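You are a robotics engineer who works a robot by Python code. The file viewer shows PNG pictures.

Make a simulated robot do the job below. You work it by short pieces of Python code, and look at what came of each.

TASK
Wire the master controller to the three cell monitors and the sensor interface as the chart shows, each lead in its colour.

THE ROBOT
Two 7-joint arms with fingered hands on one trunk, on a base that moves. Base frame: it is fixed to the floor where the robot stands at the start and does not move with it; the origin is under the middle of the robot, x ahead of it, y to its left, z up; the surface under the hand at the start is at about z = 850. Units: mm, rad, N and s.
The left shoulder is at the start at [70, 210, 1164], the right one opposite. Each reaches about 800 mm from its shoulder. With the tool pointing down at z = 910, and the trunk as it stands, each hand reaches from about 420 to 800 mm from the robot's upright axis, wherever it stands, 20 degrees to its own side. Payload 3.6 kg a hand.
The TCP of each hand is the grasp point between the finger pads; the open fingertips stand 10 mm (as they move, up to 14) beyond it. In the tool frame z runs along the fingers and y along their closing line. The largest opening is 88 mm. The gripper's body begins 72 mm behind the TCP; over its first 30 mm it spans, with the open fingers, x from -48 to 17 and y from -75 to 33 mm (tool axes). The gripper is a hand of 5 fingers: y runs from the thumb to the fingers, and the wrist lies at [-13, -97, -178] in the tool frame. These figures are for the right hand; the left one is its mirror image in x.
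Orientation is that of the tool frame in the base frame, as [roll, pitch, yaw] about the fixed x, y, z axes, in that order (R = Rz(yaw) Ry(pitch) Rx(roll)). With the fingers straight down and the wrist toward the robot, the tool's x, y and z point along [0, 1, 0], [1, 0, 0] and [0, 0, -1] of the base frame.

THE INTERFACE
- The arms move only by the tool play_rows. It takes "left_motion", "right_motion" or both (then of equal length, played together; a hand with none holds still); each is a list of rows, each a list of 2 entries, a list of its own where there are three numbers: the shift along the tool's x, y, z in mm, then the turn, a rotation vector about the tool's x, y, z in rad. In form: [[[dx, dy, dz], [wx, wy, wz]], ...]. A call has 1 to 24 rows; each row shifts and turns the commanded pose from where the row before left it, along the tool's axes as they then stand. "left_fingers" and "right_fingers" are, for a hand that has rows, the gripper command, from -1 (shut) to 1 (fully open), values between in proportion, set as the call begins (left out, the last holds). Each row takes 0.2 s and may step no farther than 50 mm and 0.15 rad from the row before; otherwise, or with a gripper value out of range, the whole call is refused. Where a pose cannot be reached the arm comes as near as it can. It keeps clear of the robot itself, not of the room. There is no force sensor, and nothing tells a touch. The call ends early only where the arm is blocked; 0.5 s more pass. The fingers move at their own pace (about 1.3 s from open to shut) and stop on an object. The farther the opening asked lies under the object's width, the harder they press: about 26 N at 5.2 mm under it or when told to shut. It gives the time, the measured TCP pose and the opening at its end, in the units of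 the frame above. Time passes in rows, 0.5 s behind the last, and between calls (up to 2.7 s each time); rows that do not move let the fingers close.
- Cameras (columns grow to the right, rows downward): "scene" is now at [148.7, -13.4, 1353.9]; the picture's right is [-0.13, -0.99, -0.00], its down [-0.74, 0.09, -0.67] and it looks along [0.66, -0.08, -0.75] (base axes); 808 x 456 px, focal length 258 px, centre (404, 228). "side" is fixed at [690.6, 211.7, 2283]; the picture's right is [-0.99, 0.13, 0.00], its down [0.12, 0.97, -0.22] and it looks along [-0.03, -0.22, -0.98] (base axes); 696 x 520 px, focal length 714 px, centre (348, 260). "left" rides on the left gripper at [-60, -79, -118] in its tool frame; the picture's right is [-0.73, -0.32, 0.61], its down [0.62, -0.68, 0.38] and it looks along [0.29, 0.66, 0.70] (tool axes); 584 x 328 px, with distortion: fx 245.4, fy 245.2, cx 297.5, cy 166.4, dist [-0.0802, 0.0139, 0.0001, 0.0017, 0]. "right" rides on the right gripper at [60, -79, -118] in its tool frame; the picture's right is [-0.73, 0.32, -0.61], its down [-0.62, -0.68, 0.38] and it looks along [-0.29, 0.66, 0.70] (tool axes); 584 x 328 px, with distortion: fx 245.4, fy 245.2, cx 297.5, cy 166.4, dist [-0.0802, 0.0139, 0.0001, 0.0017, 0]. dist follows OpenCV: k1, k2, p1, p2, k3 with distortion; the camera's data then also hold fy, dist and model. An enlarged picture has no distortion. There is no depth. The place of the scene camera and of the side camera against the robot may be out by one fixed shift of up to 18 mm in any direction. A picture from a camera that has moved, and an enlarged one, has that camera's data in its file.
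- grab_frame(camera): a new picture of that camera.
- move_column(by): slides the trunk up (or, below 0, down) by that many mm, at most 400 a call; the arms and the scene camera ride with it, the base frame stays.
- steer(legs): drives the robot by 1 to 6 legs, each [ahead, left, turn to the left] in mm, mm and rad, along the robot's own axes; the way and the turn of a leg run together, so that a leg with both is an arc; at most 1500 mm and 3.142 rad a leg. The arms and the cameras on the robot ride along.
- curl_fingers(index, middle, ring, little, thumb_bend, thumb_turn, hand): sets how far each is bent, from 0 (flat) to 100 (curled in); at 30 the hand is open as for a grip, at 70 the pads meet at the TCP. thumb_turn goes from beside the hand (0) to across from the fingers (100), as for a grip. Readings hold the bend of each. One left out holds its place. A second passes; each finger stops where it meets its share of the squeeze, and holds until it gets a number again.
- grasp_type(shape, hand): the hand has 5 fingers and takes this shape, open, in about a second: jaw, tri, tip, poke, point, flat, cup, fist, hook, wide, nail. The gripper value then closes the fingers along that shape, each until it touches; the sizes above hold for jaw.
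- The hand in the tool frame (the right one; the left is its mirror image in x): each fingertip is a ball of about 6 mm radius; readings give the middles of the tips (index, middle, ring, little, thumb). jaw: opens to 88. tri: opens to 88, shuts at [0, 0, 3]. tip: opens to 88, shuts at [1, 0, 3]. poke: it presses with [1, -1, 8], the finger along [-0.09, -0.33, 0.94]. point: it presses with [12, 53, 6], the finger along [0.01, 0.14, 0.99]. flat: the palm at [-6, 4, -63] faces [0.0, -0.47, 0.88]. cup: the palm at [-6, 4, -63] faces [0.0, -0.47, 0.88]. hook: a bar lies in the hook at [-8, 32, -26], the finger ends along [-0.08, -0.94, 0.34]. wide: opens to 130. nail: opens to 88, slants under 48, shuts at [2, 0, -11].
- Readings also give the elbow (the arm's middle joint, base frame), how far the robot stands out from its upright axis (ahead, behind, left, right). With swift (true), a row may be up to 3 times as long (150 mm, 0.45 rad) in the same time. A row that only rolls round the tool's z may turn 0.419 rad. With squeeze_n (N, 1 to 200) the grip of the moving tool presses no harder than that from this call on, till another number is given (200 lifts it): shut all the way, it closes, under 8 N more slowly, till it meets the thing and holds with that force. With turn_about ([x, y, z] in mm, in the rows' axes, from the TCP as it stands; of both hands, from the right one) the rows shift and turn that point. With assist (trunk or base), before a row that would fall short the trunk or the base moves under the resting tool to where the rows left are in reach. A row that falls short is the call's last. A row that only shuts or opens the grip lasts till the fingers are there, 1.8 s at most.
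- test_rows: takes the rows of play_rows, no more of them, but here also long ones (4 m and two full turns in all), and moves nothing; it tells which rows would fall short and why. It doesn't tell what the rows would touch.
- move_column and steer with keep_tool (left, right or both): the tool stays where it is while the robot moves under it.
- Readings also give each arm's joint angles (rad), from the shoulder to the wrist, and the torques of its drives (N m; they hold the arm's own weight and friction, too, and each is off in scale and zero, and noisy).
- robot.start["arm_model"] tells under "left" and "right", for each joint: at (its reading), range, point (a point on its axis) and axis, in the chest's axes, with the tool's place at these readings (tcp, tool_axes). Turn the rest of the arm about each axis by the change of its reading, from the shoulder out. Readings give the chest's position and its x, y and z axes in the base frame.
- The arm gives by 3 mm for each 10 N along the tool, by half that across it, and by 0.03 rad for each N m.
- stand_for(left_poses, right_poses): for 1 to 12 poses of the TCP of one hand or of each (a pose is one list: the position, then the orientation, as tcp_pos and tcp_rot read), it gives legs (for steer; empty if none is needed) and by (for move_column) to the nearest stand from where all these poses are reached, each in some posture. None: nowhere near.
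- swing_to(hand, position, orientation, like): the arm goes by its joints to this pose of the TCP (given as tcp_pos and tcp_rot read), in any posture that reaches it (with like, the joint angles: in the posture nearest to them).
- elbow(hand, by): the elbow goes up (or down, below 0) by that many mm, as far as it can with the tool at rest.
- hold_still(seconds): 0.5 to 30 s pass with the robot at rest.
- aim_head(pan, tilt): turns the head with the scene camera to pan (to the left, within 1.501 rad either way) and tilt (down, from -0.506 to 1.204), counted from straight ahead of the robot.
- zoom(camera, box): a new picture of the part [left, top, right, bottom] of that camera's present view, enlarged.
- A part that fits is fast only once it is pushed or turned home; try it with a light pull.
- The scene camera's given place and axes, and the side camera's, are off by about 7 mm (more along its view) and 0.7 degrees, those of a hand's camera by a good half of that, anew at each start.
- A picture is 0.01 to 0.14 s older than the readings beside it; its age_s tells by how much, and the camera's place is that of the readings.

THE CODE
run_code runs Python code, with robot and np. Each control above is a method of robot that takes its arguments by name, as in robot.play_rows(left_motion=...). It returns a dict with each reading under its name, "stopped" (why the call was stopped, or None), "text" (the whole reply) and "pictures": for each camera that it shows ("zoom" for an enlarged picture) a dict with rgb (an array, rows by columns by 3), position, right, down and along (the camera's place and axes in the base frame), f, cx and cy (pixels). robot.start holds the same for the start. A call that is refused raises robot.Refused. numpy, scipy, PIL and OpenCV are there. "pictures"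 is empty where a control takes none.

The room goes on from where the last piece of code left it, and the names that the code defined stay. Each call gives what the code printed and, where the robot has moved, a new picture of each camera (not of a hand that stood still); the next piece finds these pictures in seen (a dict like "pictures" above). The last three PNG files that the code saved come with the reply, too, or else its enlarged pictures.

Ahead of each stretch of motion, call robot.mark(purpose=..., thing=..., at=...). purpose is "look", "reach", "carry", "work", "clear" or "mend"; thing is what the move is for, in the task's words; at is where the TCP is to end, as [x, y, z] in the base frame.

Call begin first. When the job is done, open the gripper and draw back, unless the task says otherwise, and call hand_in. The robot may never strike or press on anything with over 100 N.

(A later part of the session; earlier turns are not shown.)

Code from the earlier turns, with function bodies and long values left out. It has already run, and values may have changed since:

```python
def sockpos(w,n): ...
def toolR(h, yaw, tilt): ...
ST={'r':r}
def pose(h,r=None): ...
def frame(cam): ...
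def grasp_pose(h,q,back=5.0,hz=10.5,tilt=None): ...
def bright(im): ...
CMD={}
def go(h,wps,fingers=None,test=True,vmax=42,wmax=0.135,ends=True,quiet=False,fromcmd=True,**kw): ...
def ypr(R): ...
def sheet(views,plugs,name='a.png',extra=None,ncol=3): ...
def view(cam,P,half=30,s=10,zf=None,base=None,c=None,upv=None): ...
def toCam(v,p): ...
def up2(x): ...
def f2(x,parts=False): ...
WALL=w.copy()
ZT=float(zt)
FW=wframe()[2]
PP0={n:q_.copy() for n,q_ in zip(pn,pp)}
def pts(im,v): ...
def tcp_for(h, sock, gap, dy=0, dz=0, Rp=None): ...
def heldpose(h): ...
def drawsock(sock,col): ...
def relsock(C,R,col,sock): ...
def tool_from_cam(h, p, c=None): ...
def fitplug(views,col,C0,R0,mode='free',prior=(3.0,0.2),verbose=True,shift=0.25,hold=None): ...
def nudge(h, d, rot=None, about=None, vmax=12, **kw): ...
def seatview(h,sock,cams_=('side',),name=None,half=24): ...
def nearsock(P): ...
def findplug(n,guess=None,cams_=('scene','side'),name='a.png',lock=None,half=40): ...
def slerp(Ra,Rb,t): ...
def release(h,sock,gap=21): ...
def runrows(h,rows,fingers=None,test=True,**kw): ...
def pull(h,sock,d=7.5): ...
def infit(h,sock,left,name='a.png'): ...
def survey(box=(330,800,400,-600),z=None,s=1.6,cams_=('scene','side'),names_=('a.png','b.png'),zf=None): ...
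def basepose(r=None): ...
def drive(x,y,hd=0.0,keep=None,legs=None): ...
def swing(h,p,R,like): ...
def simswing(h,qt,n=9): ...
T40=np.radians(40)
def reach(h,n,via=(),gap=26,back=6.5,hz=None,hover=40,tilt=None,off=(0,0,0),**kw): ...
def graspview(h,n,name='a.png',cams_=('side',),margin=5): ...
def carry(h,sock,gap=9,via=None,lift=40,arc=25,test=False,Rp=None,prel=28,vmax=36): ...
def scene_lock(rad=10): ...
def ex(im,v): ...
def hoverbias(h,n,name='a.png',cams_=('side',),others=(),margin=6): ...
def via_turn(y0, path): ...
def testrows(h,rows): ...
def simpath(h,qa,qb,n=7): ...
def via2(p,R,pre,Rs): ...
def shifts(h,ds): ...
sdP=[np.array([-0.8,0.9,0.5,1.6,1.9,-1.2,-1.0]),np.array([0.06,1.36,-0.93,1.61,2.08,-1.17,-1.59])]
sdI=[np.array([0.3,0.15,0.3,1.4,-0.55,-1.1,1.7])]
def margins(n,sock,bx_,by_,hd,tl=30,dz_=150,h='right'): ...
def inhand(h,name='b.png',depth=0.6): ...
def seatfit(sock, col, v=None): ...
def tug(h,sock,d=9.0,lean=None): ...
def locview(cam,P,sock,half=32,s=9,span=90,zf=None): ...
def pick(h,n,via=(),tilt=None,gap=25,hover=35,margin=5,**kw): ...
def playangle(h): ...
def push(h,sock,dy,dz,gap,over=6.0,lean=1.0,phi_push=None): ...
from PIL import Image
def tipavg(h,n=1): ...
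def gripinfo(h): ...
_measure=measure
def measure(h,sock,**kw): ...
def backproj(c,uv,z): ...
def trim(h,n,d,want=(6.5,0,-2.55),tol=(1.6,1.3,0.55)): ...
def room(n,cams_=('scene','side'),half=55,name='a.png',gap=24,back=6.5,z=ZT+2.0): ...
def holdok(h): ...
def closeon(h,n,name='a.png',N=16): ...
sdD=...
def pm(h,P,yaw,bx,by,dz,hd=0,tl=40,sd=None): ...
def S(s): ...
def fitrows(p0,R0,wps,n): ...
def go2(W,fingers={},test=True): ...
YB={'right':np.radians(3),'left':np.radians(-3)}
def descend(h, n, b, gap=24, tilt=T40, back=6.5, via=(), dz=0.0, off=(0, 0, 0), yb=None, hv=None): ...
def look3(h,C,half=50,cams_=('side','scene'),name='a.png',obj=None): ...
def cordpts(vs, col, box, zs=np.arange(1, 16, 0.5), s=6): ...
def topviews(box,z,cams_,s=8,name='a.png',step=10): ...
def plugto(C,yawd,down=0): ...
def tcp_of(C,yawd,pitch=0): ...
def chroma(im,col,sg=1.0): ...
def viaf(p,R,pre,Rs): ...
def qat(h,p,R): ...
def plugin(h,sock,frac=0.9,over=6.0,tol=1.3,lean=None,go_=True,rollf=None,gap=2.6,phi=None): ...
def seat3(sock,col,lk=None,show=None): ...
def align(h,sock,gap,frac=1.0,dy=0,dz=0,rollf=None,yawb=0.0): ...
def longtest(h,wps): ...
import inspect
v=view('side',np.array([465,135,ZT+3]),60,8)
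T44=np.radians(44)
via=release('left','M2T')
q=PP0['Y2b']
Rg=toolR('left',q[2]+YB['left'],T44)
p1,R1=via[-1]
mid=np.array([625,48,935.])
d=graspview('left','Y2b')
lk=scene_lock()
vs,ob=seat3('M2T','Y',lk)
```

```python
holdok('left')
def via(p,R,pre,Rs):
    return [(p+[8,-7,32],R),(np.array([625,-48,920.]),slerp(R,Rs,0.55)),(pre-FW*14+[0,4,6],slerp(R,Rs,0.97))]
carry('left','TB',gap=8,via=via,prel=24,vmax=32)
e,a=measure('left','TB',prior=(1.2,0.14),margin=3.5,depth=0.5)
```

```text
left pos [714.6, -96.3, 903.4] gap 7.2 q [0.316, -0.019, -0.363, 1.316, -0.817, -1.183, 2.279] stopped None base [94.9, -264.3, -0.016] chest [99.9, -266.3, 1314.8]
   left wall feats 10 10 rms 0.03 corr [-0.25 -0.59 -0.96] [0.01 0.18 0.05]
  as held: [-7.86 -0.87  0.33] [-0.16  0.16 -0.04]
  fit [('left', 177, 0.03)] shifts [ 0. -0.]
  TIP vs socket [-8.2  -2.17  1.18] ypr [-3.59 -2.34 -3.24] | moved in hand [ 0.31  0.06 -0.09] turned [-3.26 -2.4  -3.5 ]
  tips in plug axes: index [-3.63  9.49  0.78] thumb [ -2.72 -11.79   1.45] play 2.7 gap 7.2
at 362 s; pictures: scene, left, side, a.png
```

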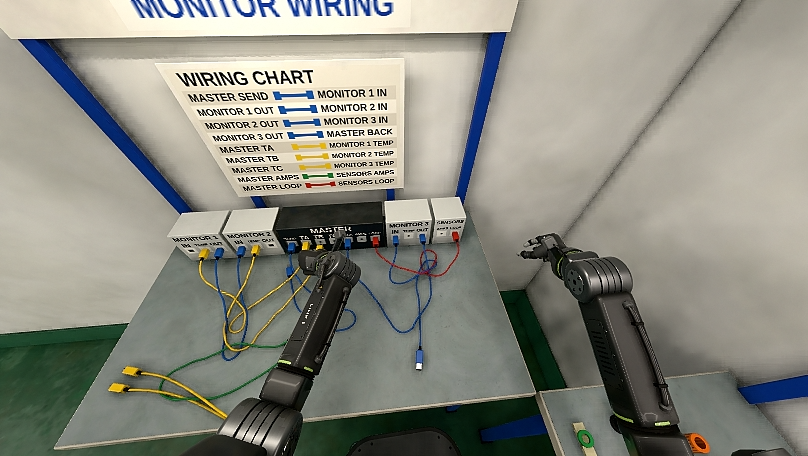

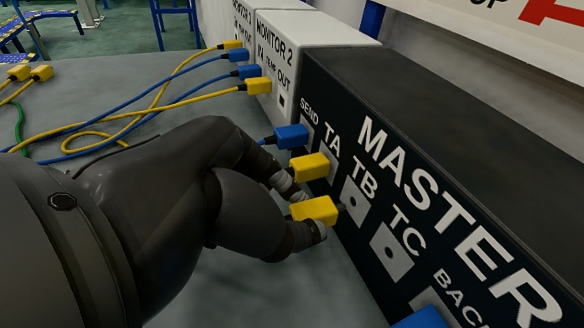

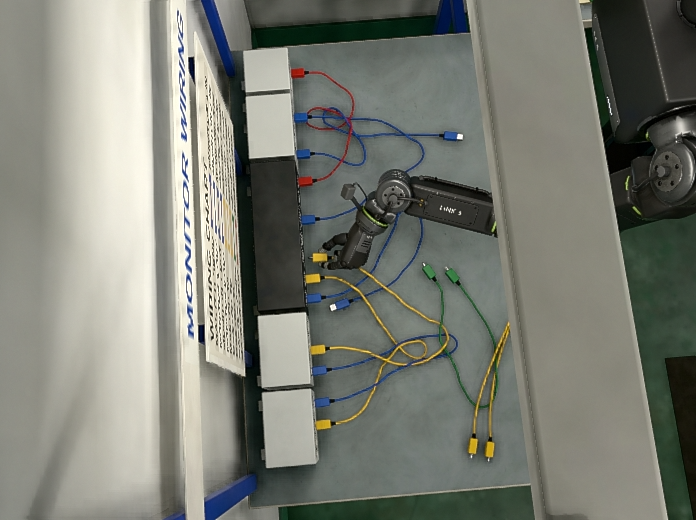

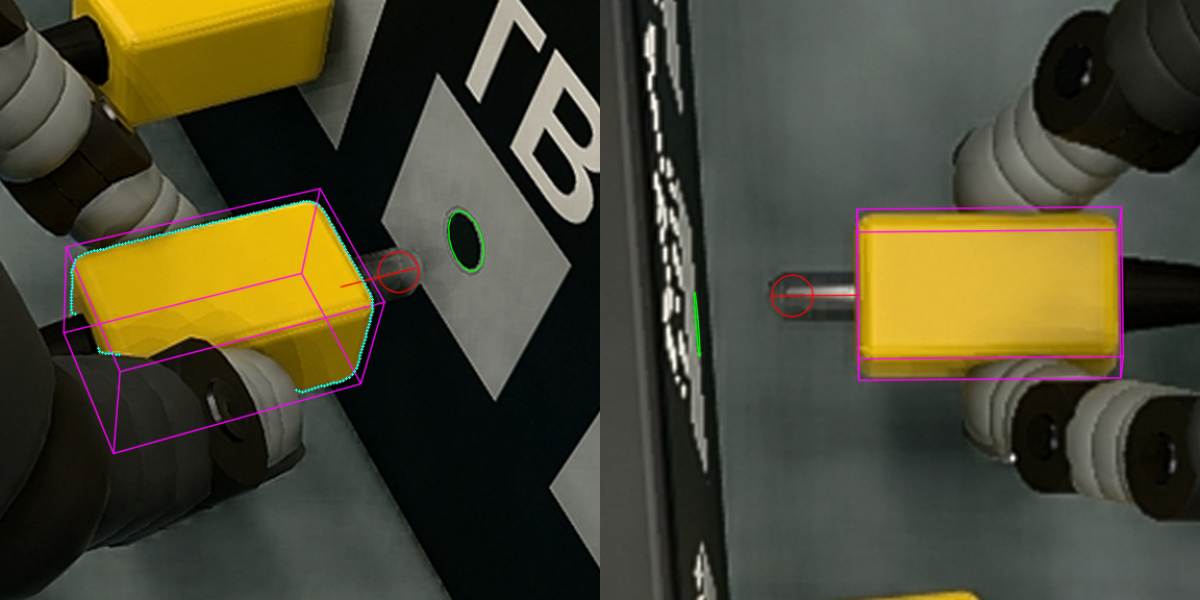

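```python
Pn,Rn=align('left','TB',2.6,1.0,yawb=0.9); go('left',[(Pn,Rn)],wmax=0.09,vmax=8)
e,a=measure('left','TB',depth=0.4,name='b.png',prior=(0.9,0.06),margin=2.2)
```

```text
left pos [719.0, -97.0, 902.7] gap 7.2 q [0.401, -0.033, -0.429, 1.192, -0.846, -1.295, 2.354] stopped None base [94.9, -264.3, -0.016] chest [99.8, -266.5, 1316.0]
  err [-0.71 -2.35  0.97] [ 0.05  0.02 -0.1 ] 2 rows
   left wall feats 10 9 rms 0.04 corr [-1.47 -0.75 -1.8 ] [0.04 0.14 0.03]
  as held: [-3.   -0.33 -0.43] [ 1.01 -0.01  0.07]
  fit [('left', 178, 0.04)] shifts [-0. -0.]
  TIP vs socket [-3.02 -0.96 -0.16] ypr [-0.4  -0.83  0.97] | moved in hand [ 0.06 -0.06  0.03] turned [ 0.89 -0.83 -1.4 ]
  tips in plug axes: index [-3.83  9.47  0.75] thumb [ -2.38 -12.76   1.41] play 1.0 gap 7.2
at 364 s; pictures: scene, left, side, b.png
```

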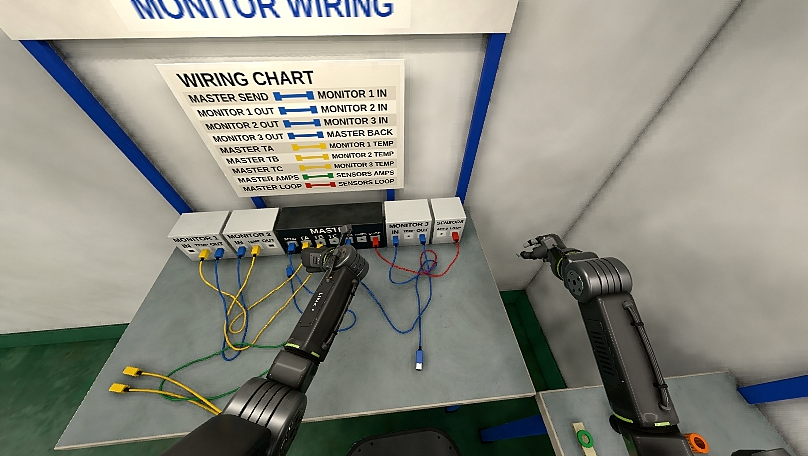

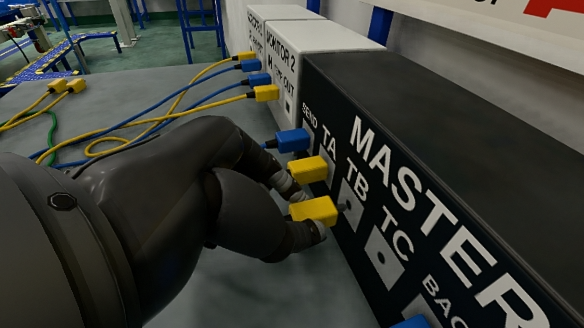

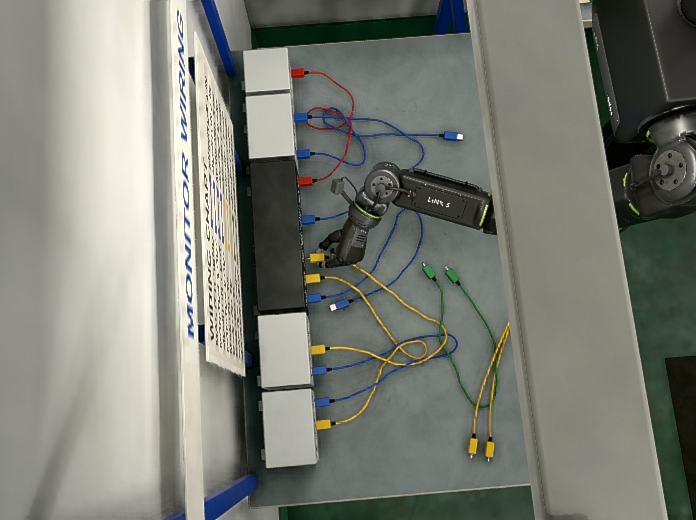

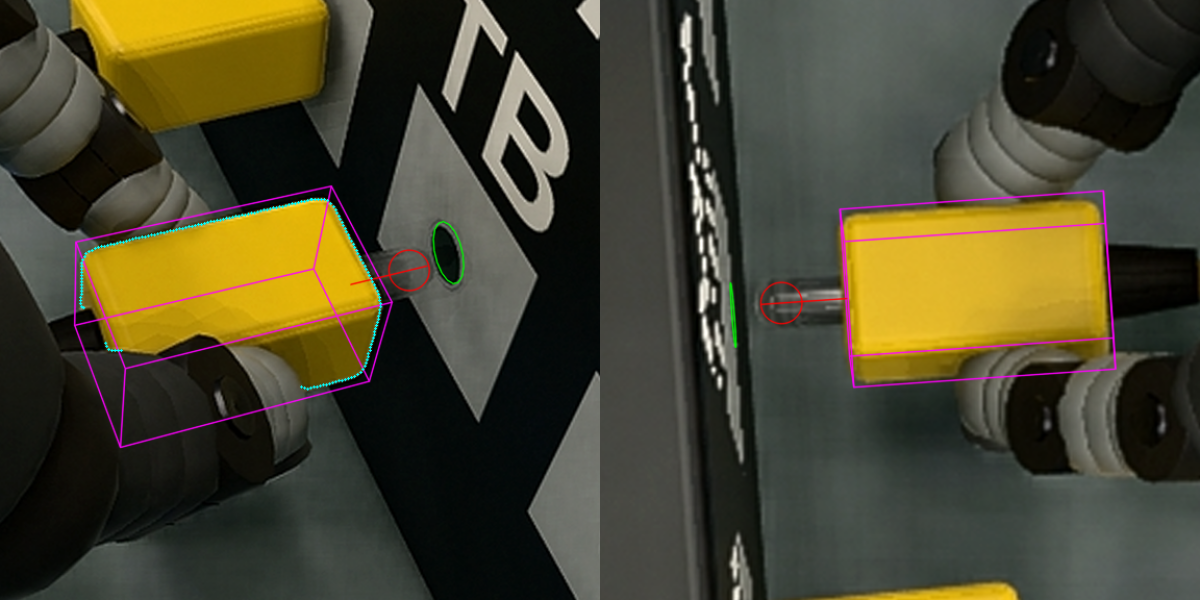

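```python
plugin('left','TB',go_=False,lean=1.0,phi=-1.5)
```

```text
play 1.0 roll by -2.5
left pos [733.1, -95.5, 903.0] gap 6.6 q [0.49, -0.024, -0.473, 1.084, -0.775, -1.314, 2.423] stopped None base [94.7, -264.2, -0.016] chest [97.6, -266.3, 1315.4]
  give [-5.16 -0.17  0.77] torques [16.88, -2.9, 0.6, 5.89, -1.05, 1.98, 0.29] tips [0.7, 10.5, 3.9] [3.0, -10.3, 2.5]
  seat TB: out by -0.26 mm, side 1.17, skew -2.9 deg (212 pts)
at 366 s; pictures: scene, left, side, a.png
```

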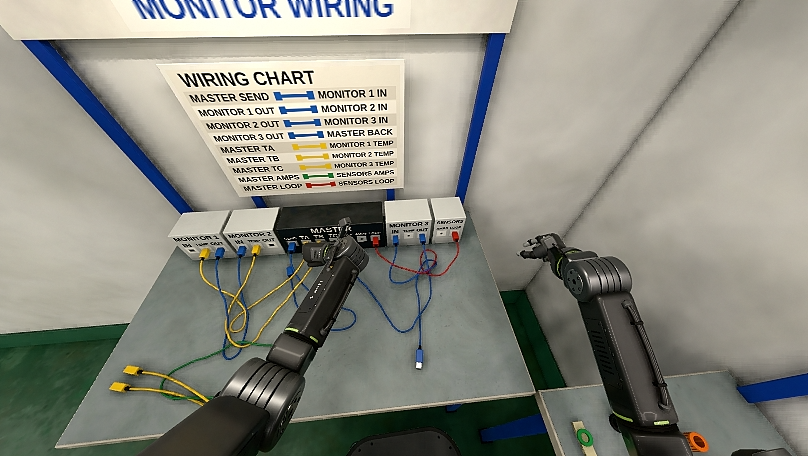

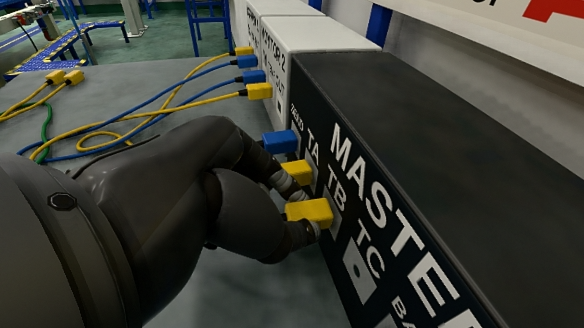

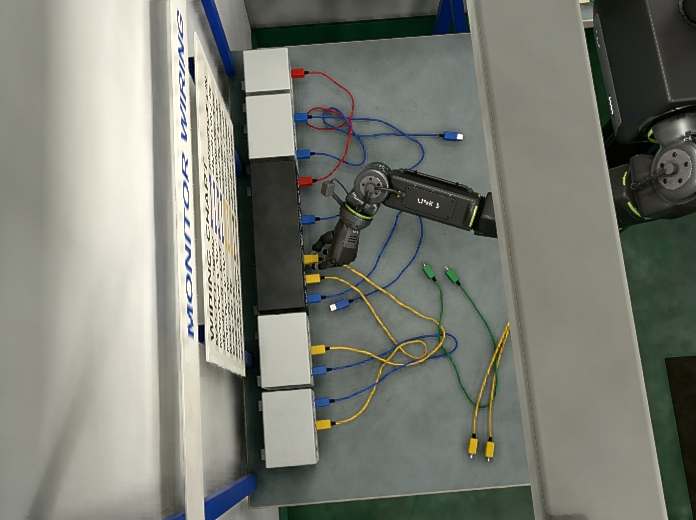

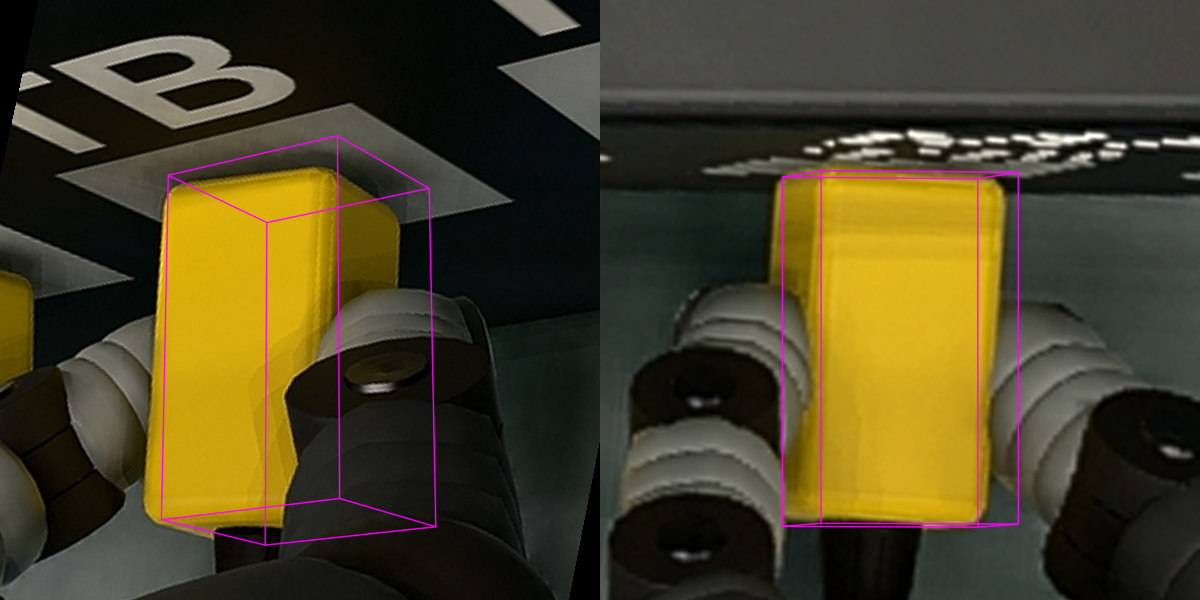

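```python
tug('left','TB',d=8.5,lean=0.9)
```

```text
left pos [731.1, -97.4, 901.4] gap 6.9 q [0.464, -0.016, -0.475, 1.127, -0.777, -1.319, 2.412] stopped None base [95.0, -264.3, -0.016] chest [101.0, -265.8, 1314.7]
  give [ 1.43 -3.06 -0.83] torques [11.62, -0.43, 1.14, 5.03, -0.95, -0.18, 0.16] tips [0.7, 10.5, 3.9] [-1.7, -12.7, 2.9]
  seat TB: out by -0.41 mm, side -0.13, skew 1.7 deg (224 pts)
at 367 s; pictures: scene, side, c.png
```

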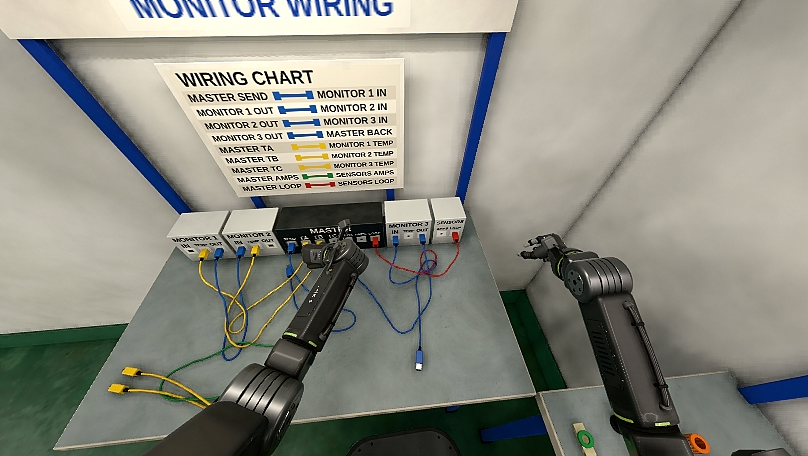

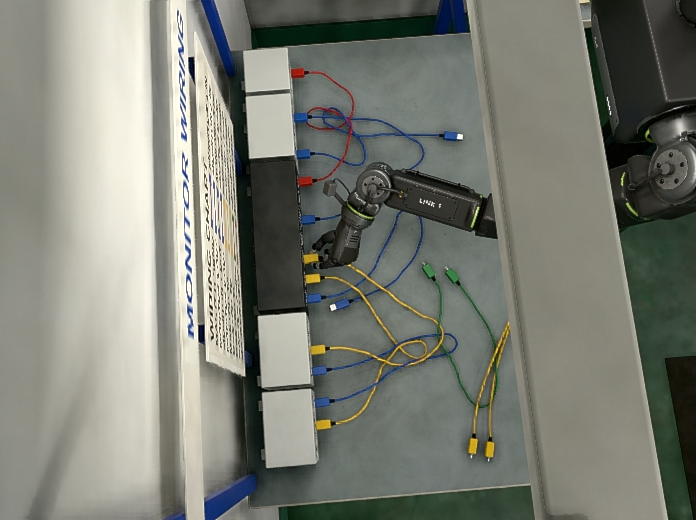

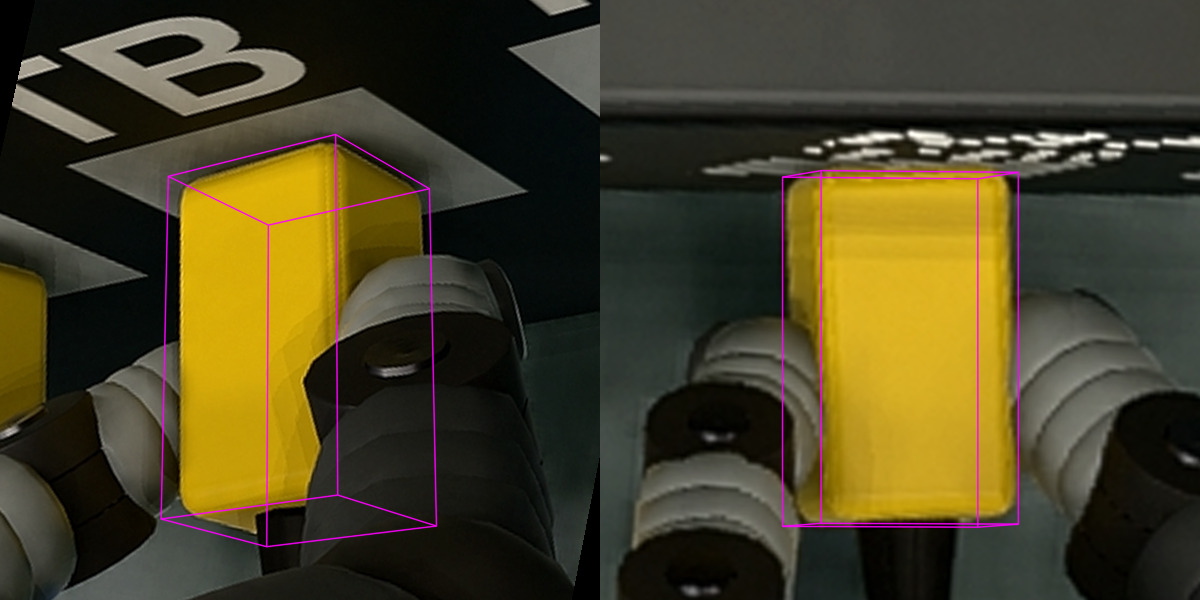

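```python
bx,by=basepose()[:2]
Rp=toolR('left',np.radians(-35),T40); Pp=np.array([bx+480,by+320,1000.])
via=release('left','TB')
p1,R1=via[-1]
wps=via+[(p1+[-45,35,40],slerp(R1,Rp,0.35)),(Pp,Rp)]
go('left',wps)
lk=scene_lock(); seat3('TB','Y',lk); seat3('TA','Y',lk); seat3('M2T','Y',lk); seat3('M1T','Y',lk)
o=survey()
```

```text
released gap 20.6 [731.2, -95.9, 903.7]
left pos [573.4, 54.7, 1001.7] gap 19.7 q [-0.243, 0.529, 0.099, 2.203, 0.124, -1.112, 1.491] stopped None base [94.9, -264.3, -0.016] chest [99.2, -265.5, 1314.8]
  err [-1.6 -1.   1.7] [ 0.14 -0.23  0.11] 8 rows
  scene feats 38 rms 0.06 corr [-0.3   0.32 -0.54] [ 0.    0.   -0.01]
TB front face vs socket [ 0.44  0.32 -0.3 ] ypr [ 0.43  0.28 -0.85]
TA front face vs socket [-0.17  0.11 -0.48] ypr [ 1.1 -0.3 -6.6]
M2T front face vs socket [ 0.23 -0.13 -0.23] ypr [ 2.29 -0.11 -1.92]
M1T front face vs socket [ 0.23 -0.05 -0.55] ypr [ 1.59 -1.04 -2.13]
at 371 s; pictures: scene, left, side, a.png, b.png
```

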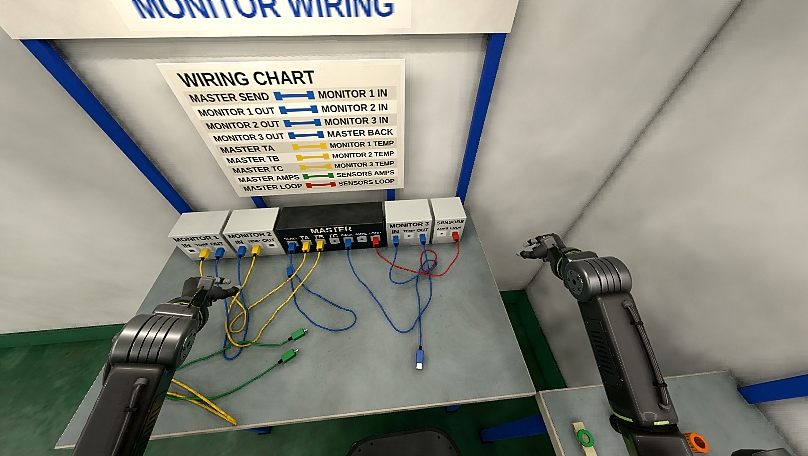

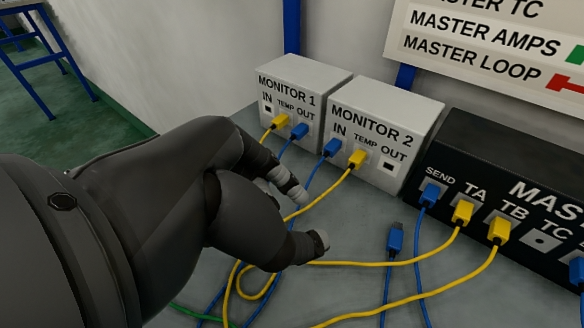

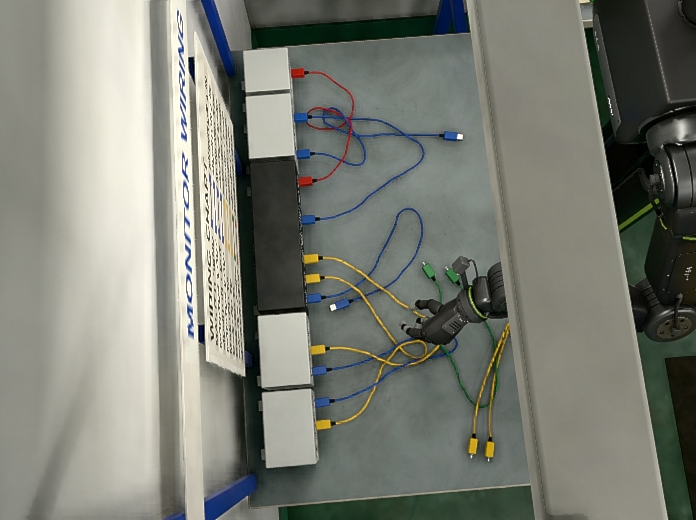

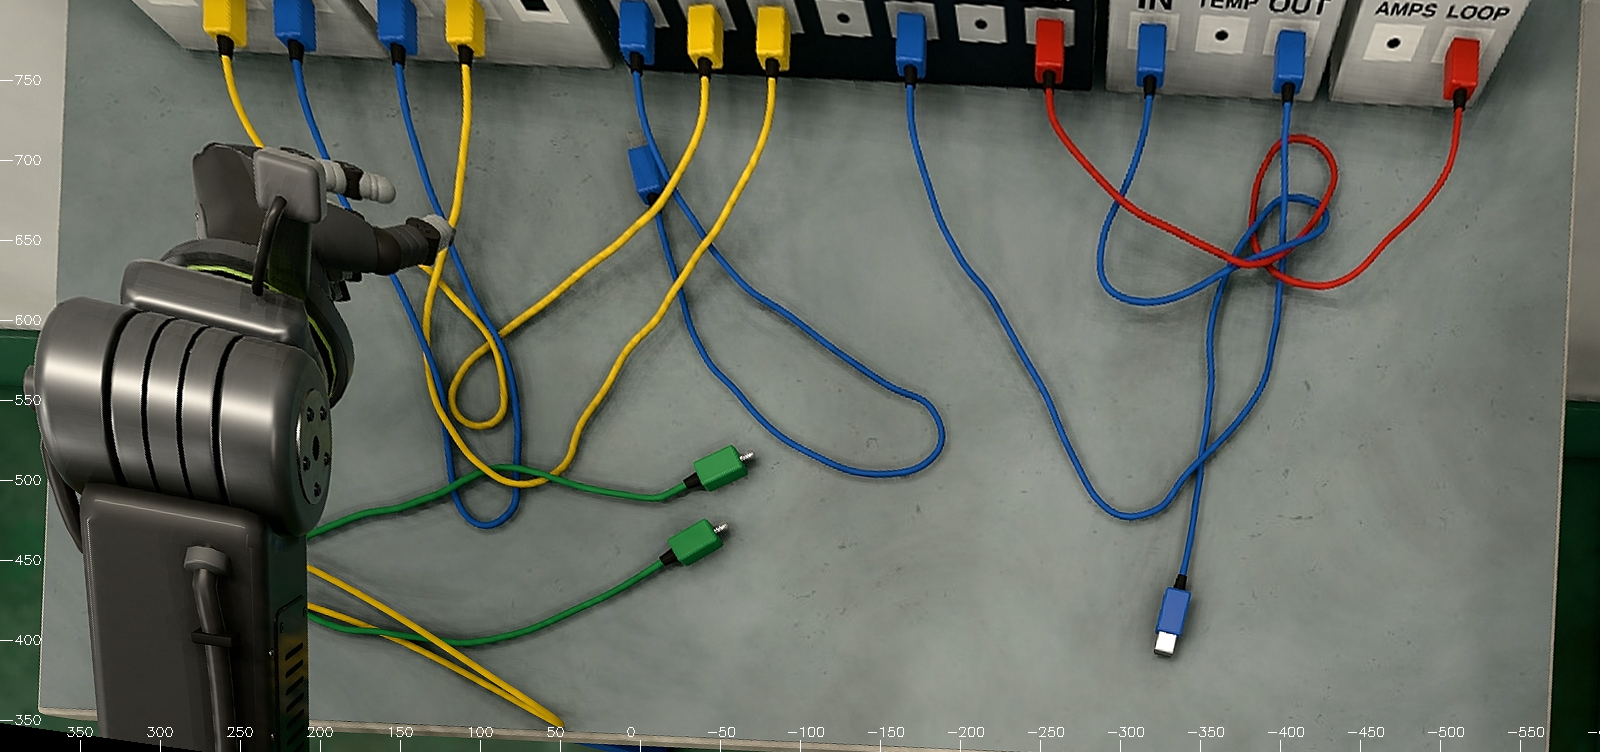

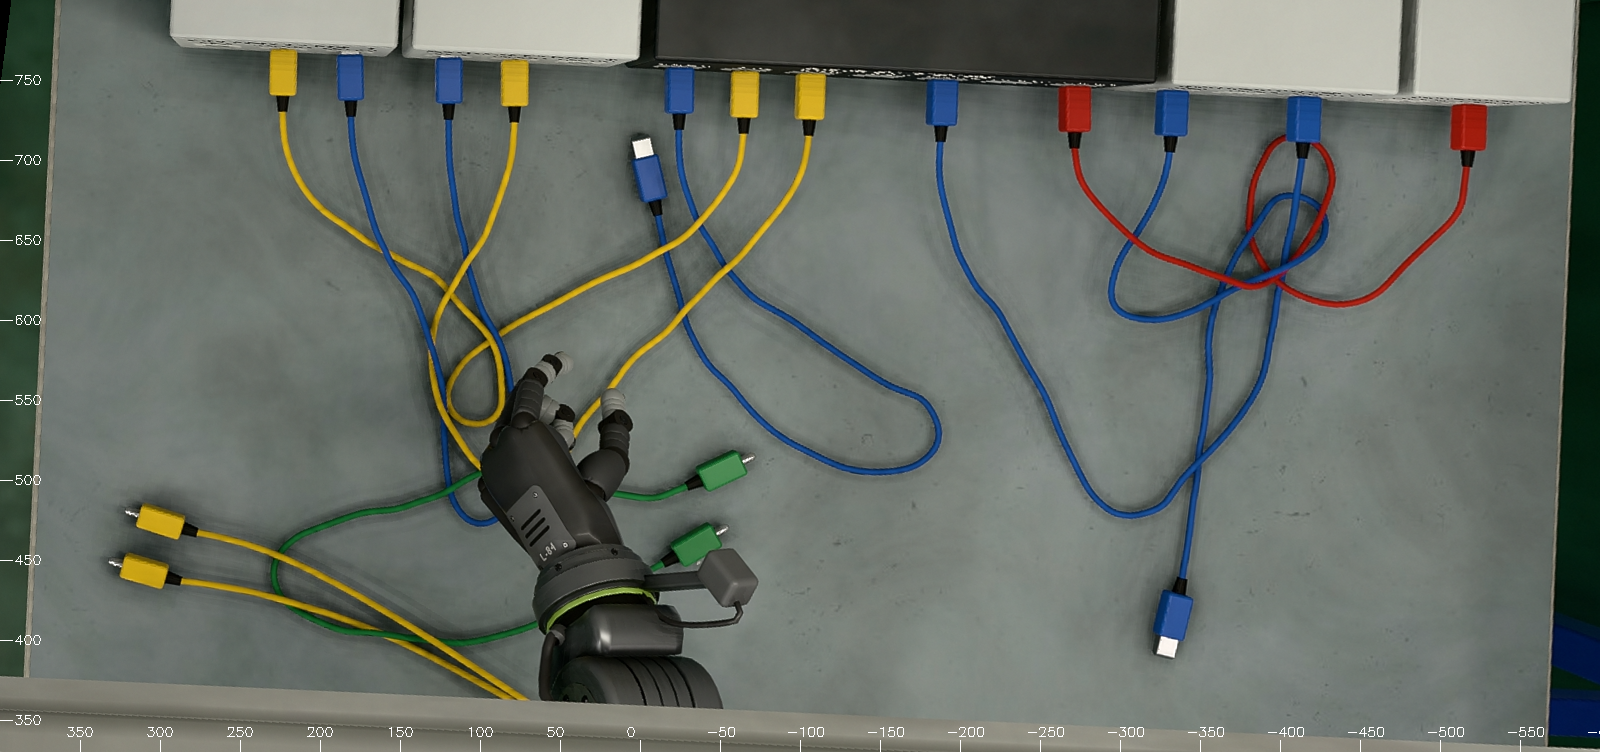

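```python
findplug('Ga',(506,-45,-65),name='a.png',lock=lk); findplug('Gb',(460,-35,-63),name='b.png',lock=lk); findplug('B2b',name='c.png',lock=lk)
print(sdD,sdP,sdI)
for hd in (0,-20):
  for by in (300,380,460,540,620):
    out=[]
    for n in('Ga','Gb'):
        q=PP0[n]; out.append(pm('right',[q[0],q[1],860],np.degrees(q[2])+3,100,by,150,hd,40)[0])
    P=sockpos(WALL,'AMPS')-FW*16; out.append(pm('right',P,np.degrees(WALL[3])+3,100,by,150,hd,40)[0])
    q=PP0['B2b']; out.append(pm('right',[q[0],q[1],860],np.degrees(q[2])+3,100,by,150,hd,40)[0])
    print(hd,by,out)
```

```text
fit [('scene', 279, 0.09), ('side', 237, 0.09)] shifts [-0.2  -0.2   0.2  -0.24]
Ga [506.32 -50.35 857.38] yaw -65.4 | free fit [506.31 -50.34 857.47] [-65.39   0.45   0.46]
  fit [('scene', 268, 0.09), ('side', 212, 0.14)] shifts [-0.28 -0.22  0.2  -0.31]
Gb [460.19 -34.7  857.38] yaw -60.4 | free fit [460.18 -34.69 857.39] [-60.47   0.69   0.95]
  fit [('scene', 236, 1.35), ('side', 264, 0.09)] shifts [-0.13  0.14 -0.12 -0.13]
B2b [688.99  -5.36 857.38] yaw 13.0 | free fit [689.24  -5.44 860.  ] [12.34  4.77  0.91]
[array([ 0.3 ,  0.15,  0.3 ,  1.4 , -0.55, -1.1 ,  1.7 ]), array([-0.6,  0.6,  0.9,  1.4, -0.8, -1.1,  1.7]), array([-0.3,  0.8,  1. ,  1.2, -1.2, -1.1,  2.2])] [array([-0.8,  0.9,  0.5,  1.6,  1.9, -1.2, -1. ]), array([ 0.06,  1.36, -0.93,  1.61,  2.08, -1.17, -1.59])] [array([ 0.3 ,  0.15,  0.3 ,  1.4 , -0.55, -1.1 ,  1.7 ])]
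0 300 [-1.0, -1.0, 0.68, 0.5]
0 380 [0.02, 0.01, 0.36, 0.6]
0 460 [0.16, 0.12, -1.0, 0.73]
0 540 [0.35, 0.25, -1.0, 0.82]
0 620 [0.42, 0.47, -1.0, -1.0]
-20 300 [-1.0, -1.0, -1.0, 0.37]
-20 380 [-1.0, 0.0, -1.0, 0.44]
-20 460 [0.11, 0.1, -1.0, 0.5]
-20 540 [0.24, 0.21, -1.0, -1.0]
-20 620 [-1.0, 0.39, -1.0, -1.0]
at 371 s; pictures: a.png, b.png, c.png
```

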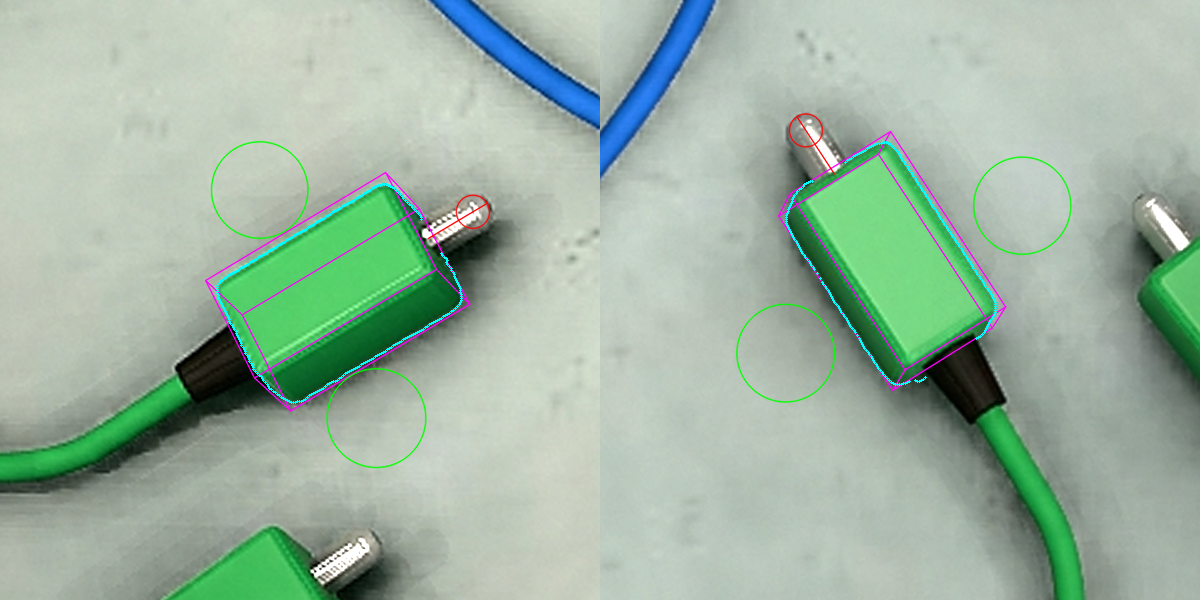

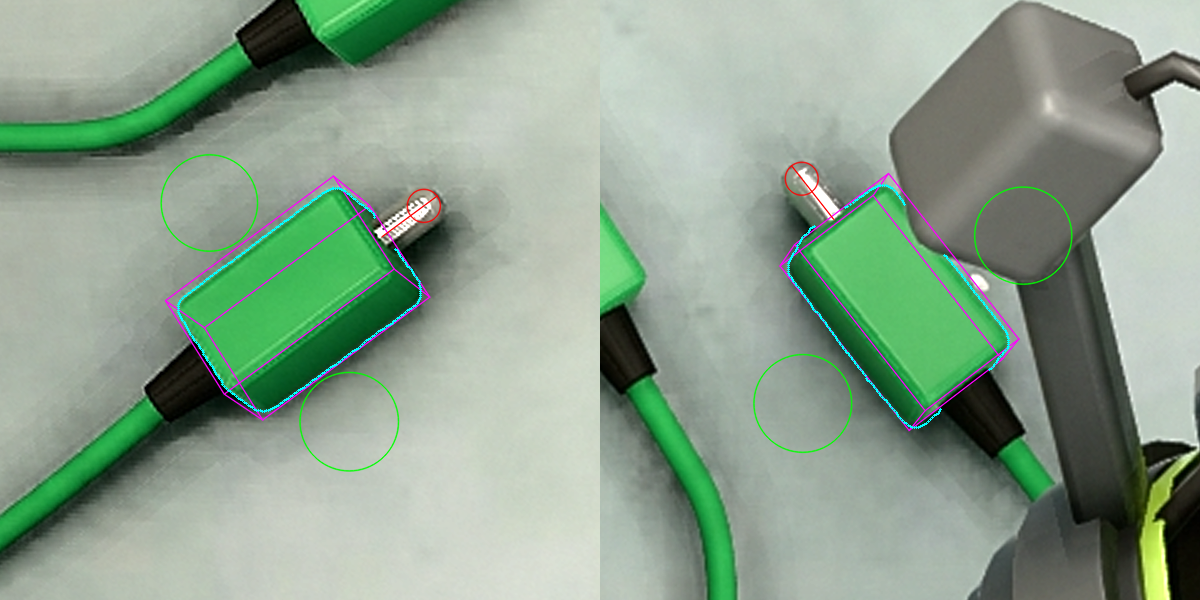

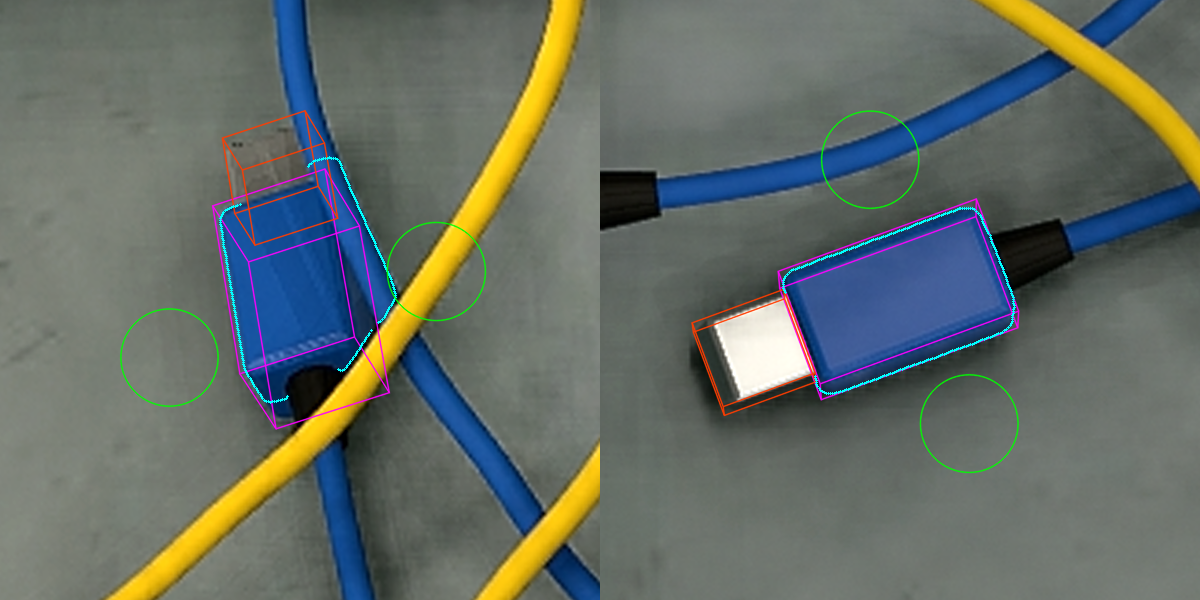

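```python
topviews((370,490,260,90),3,('side',),s=7,name='a.png')
topviews((590,760,50,-110),10,('side','scene'),s=4.5,name='b.png',step=20)
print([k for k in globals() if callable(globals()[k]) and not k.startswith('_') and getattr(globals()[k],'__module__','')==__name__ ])
```

```text
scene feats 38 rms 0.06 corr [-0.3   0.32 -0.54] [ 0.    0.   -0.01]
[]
at 371 s; pictures: a.png, b.png
```

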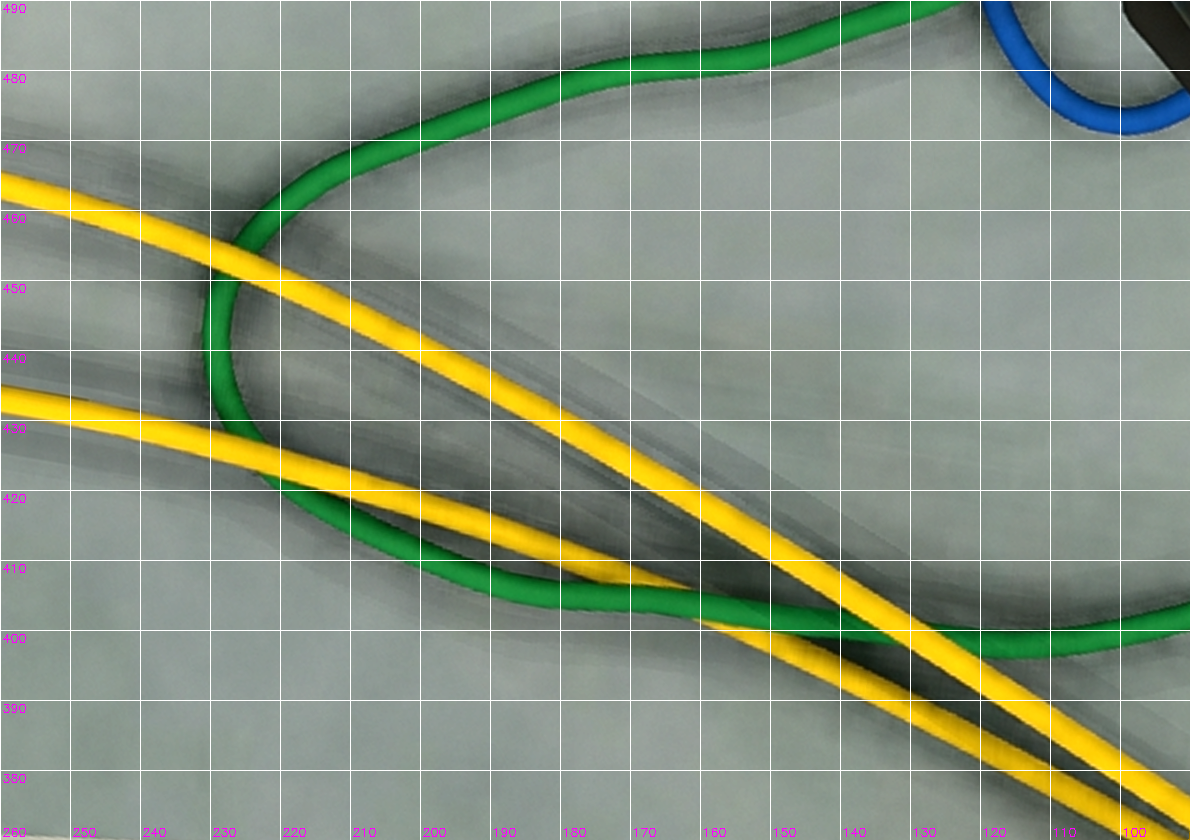

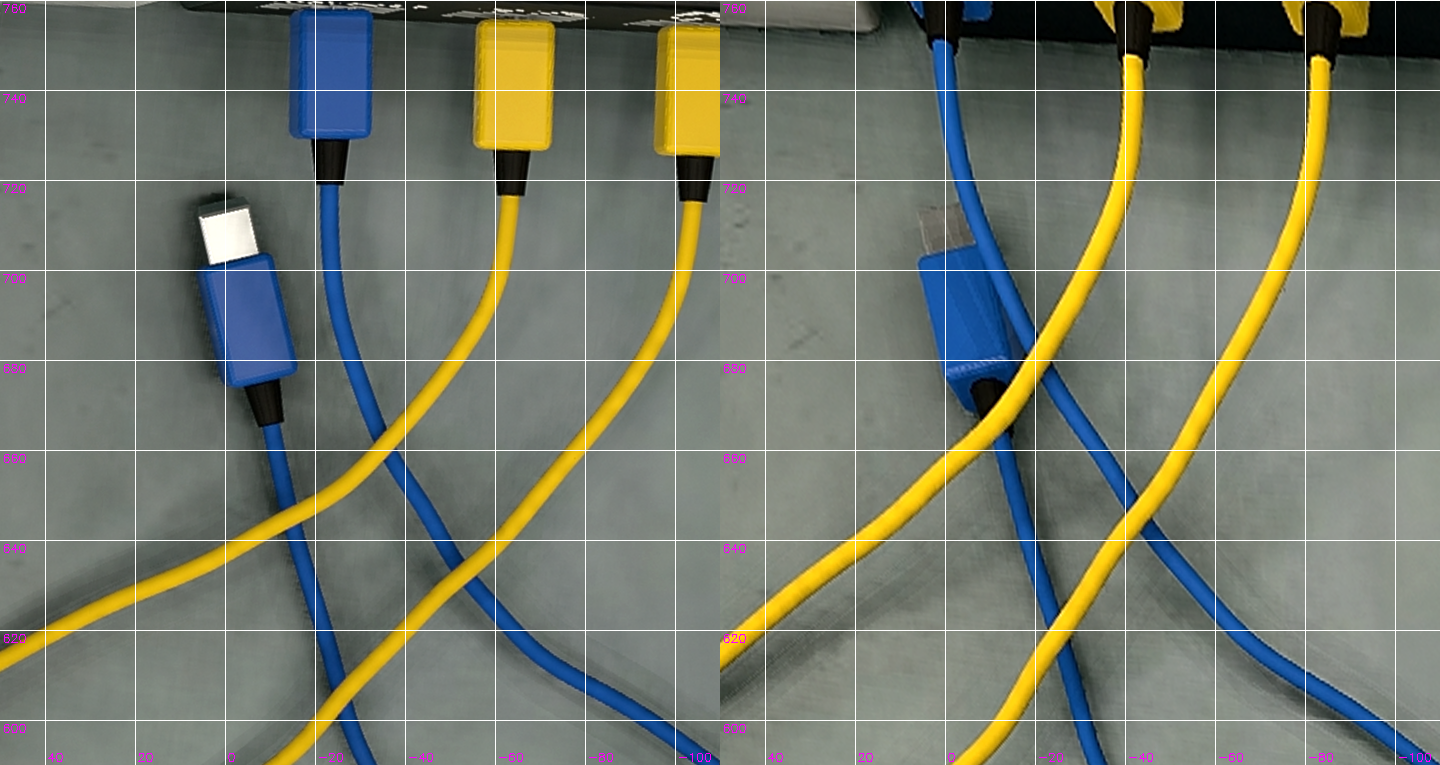

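```python
for bx_ in (80,100,120):
  for by_ in (560,580,600):
    out=[]
    q=PP0['B2b']; out.append(pm('right',[q[0],q[1],860],np.degrees(q[2])+3,bx_,by_,150,0,40)[0])
    for d_ in (45,14):
        P=sockpos(WALL,'M1IN')-FW*d_; out.append(pm('right',P,np.degrees(WALL[3]),bx_,by_,150,0,40)[0])
    q=PP0['Ga']; out.append(pm('right',[q[0],q[1],860],np.degrees(q[2])+3,bx_,by_,150,0,40)[0])
    print(bx_,by_,out)
r=ST['r']; print({k:r[k] for k in r if 'stand' in k or 'out' in k or 'elbow' in k})
```

```text
80 560 [0.51, 0.32, 0.34, 0.38]
80 580 [-1.0, 0.35, 0.36, 0.38]
80 600 [-1.0, 0.37, 0.39, 0.38]
100 560 [0.71, 0.31, 0.33, 0.4]
100 580 [0.56, 0.34, 0.35, 0.41]
100 600 [0.26, 0.36, 0.38, 0.42]
120 560 [0.85, 0.31, 0.32, 0.38]
120 580 [0.73, 0.33, 0.34, 0.43]
120 600 [0.58, 0.36, 0.37, 0.44]
{'left_elbow': [138.4, 102.7, 1050.0], 'right_elbow': [142.5, -602.0, 1034.3], "left joints allow a turn about the tool's z of": [5.934, -0.349], 'stands out': [511.0, 267.0, 437.0, 409.0]}
at 371 s; pictures: none, as the robot has not moved
```

```python
p=robot.grab_frame(camera='left')['pictures']['left']
for u,v in((95,100),(47,110),(10,50)):
    d=np.array(p['along'])+np.array(p['right'])*(u-p['cx'])/p['f']*1.06+np.array(p['down'])*(v-p['cy'])/p['f']*1.06
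    c=np.array(p['position']); print((c-d*c[2]/d[2]).round(0))
```

```text
[ 969. 2729.    0.]
[ 638. 2887.    0.]
[ 876. 5058.    0.]
at 371 s; pictures: none, as the robot has not moved
```

```python
q=PP0['B2b']; Pg,_=grasp_pose('right',q,6.5,9.55,T40)
robot.mark(purpose='reach',thing='plug of the blue lead',at=Pg.tolist())
drive(105,565,0)
CMD['right']=pose('right'); CMD['left']=pose('left')
print(CMD['right'][0],ST['r']['right_joint angles'])
lk=scene_lock(); findplug('B2b',name='a.png',lock=lk)
topviews((610,760,50,-90),10,('side','scene'),s=4.5,name='b.png',step=20)
```

```text
base [105.9 570.1] heading -0.51 stopped None
   left reading-cmd [-3.75 -2.56  1.2 ]
   right reading-cmd [-2.44 -3.29 -0.7 ]
[ 591.9  224.9 1000.3] [-0.162, 0.401, 0.23, 2.108, 0.302, -1.089, 1.138]
  scene feats 38 rms 0.07 corr [ 0.07  0.   -0.12] [-0.01 -0.01 -0.  ]
  fit [('scene', 145, 0.84), ('side', 265, 0.09)] shifts [-0.05  0.09 -0.05 -0.06]
B2b [688.91  -5.3  857.38] yaw 13.2 | free fit [688.9   -5.18 857.71] [13.3  -0.75  1.08]
  scene feats 38 rms 0.07 corr [ 0.08 -0.   -0.12] [-0.01 -0.01 -0.  ]
at 375 s; pictures: scene, right, left, side, a.png, b.png
```

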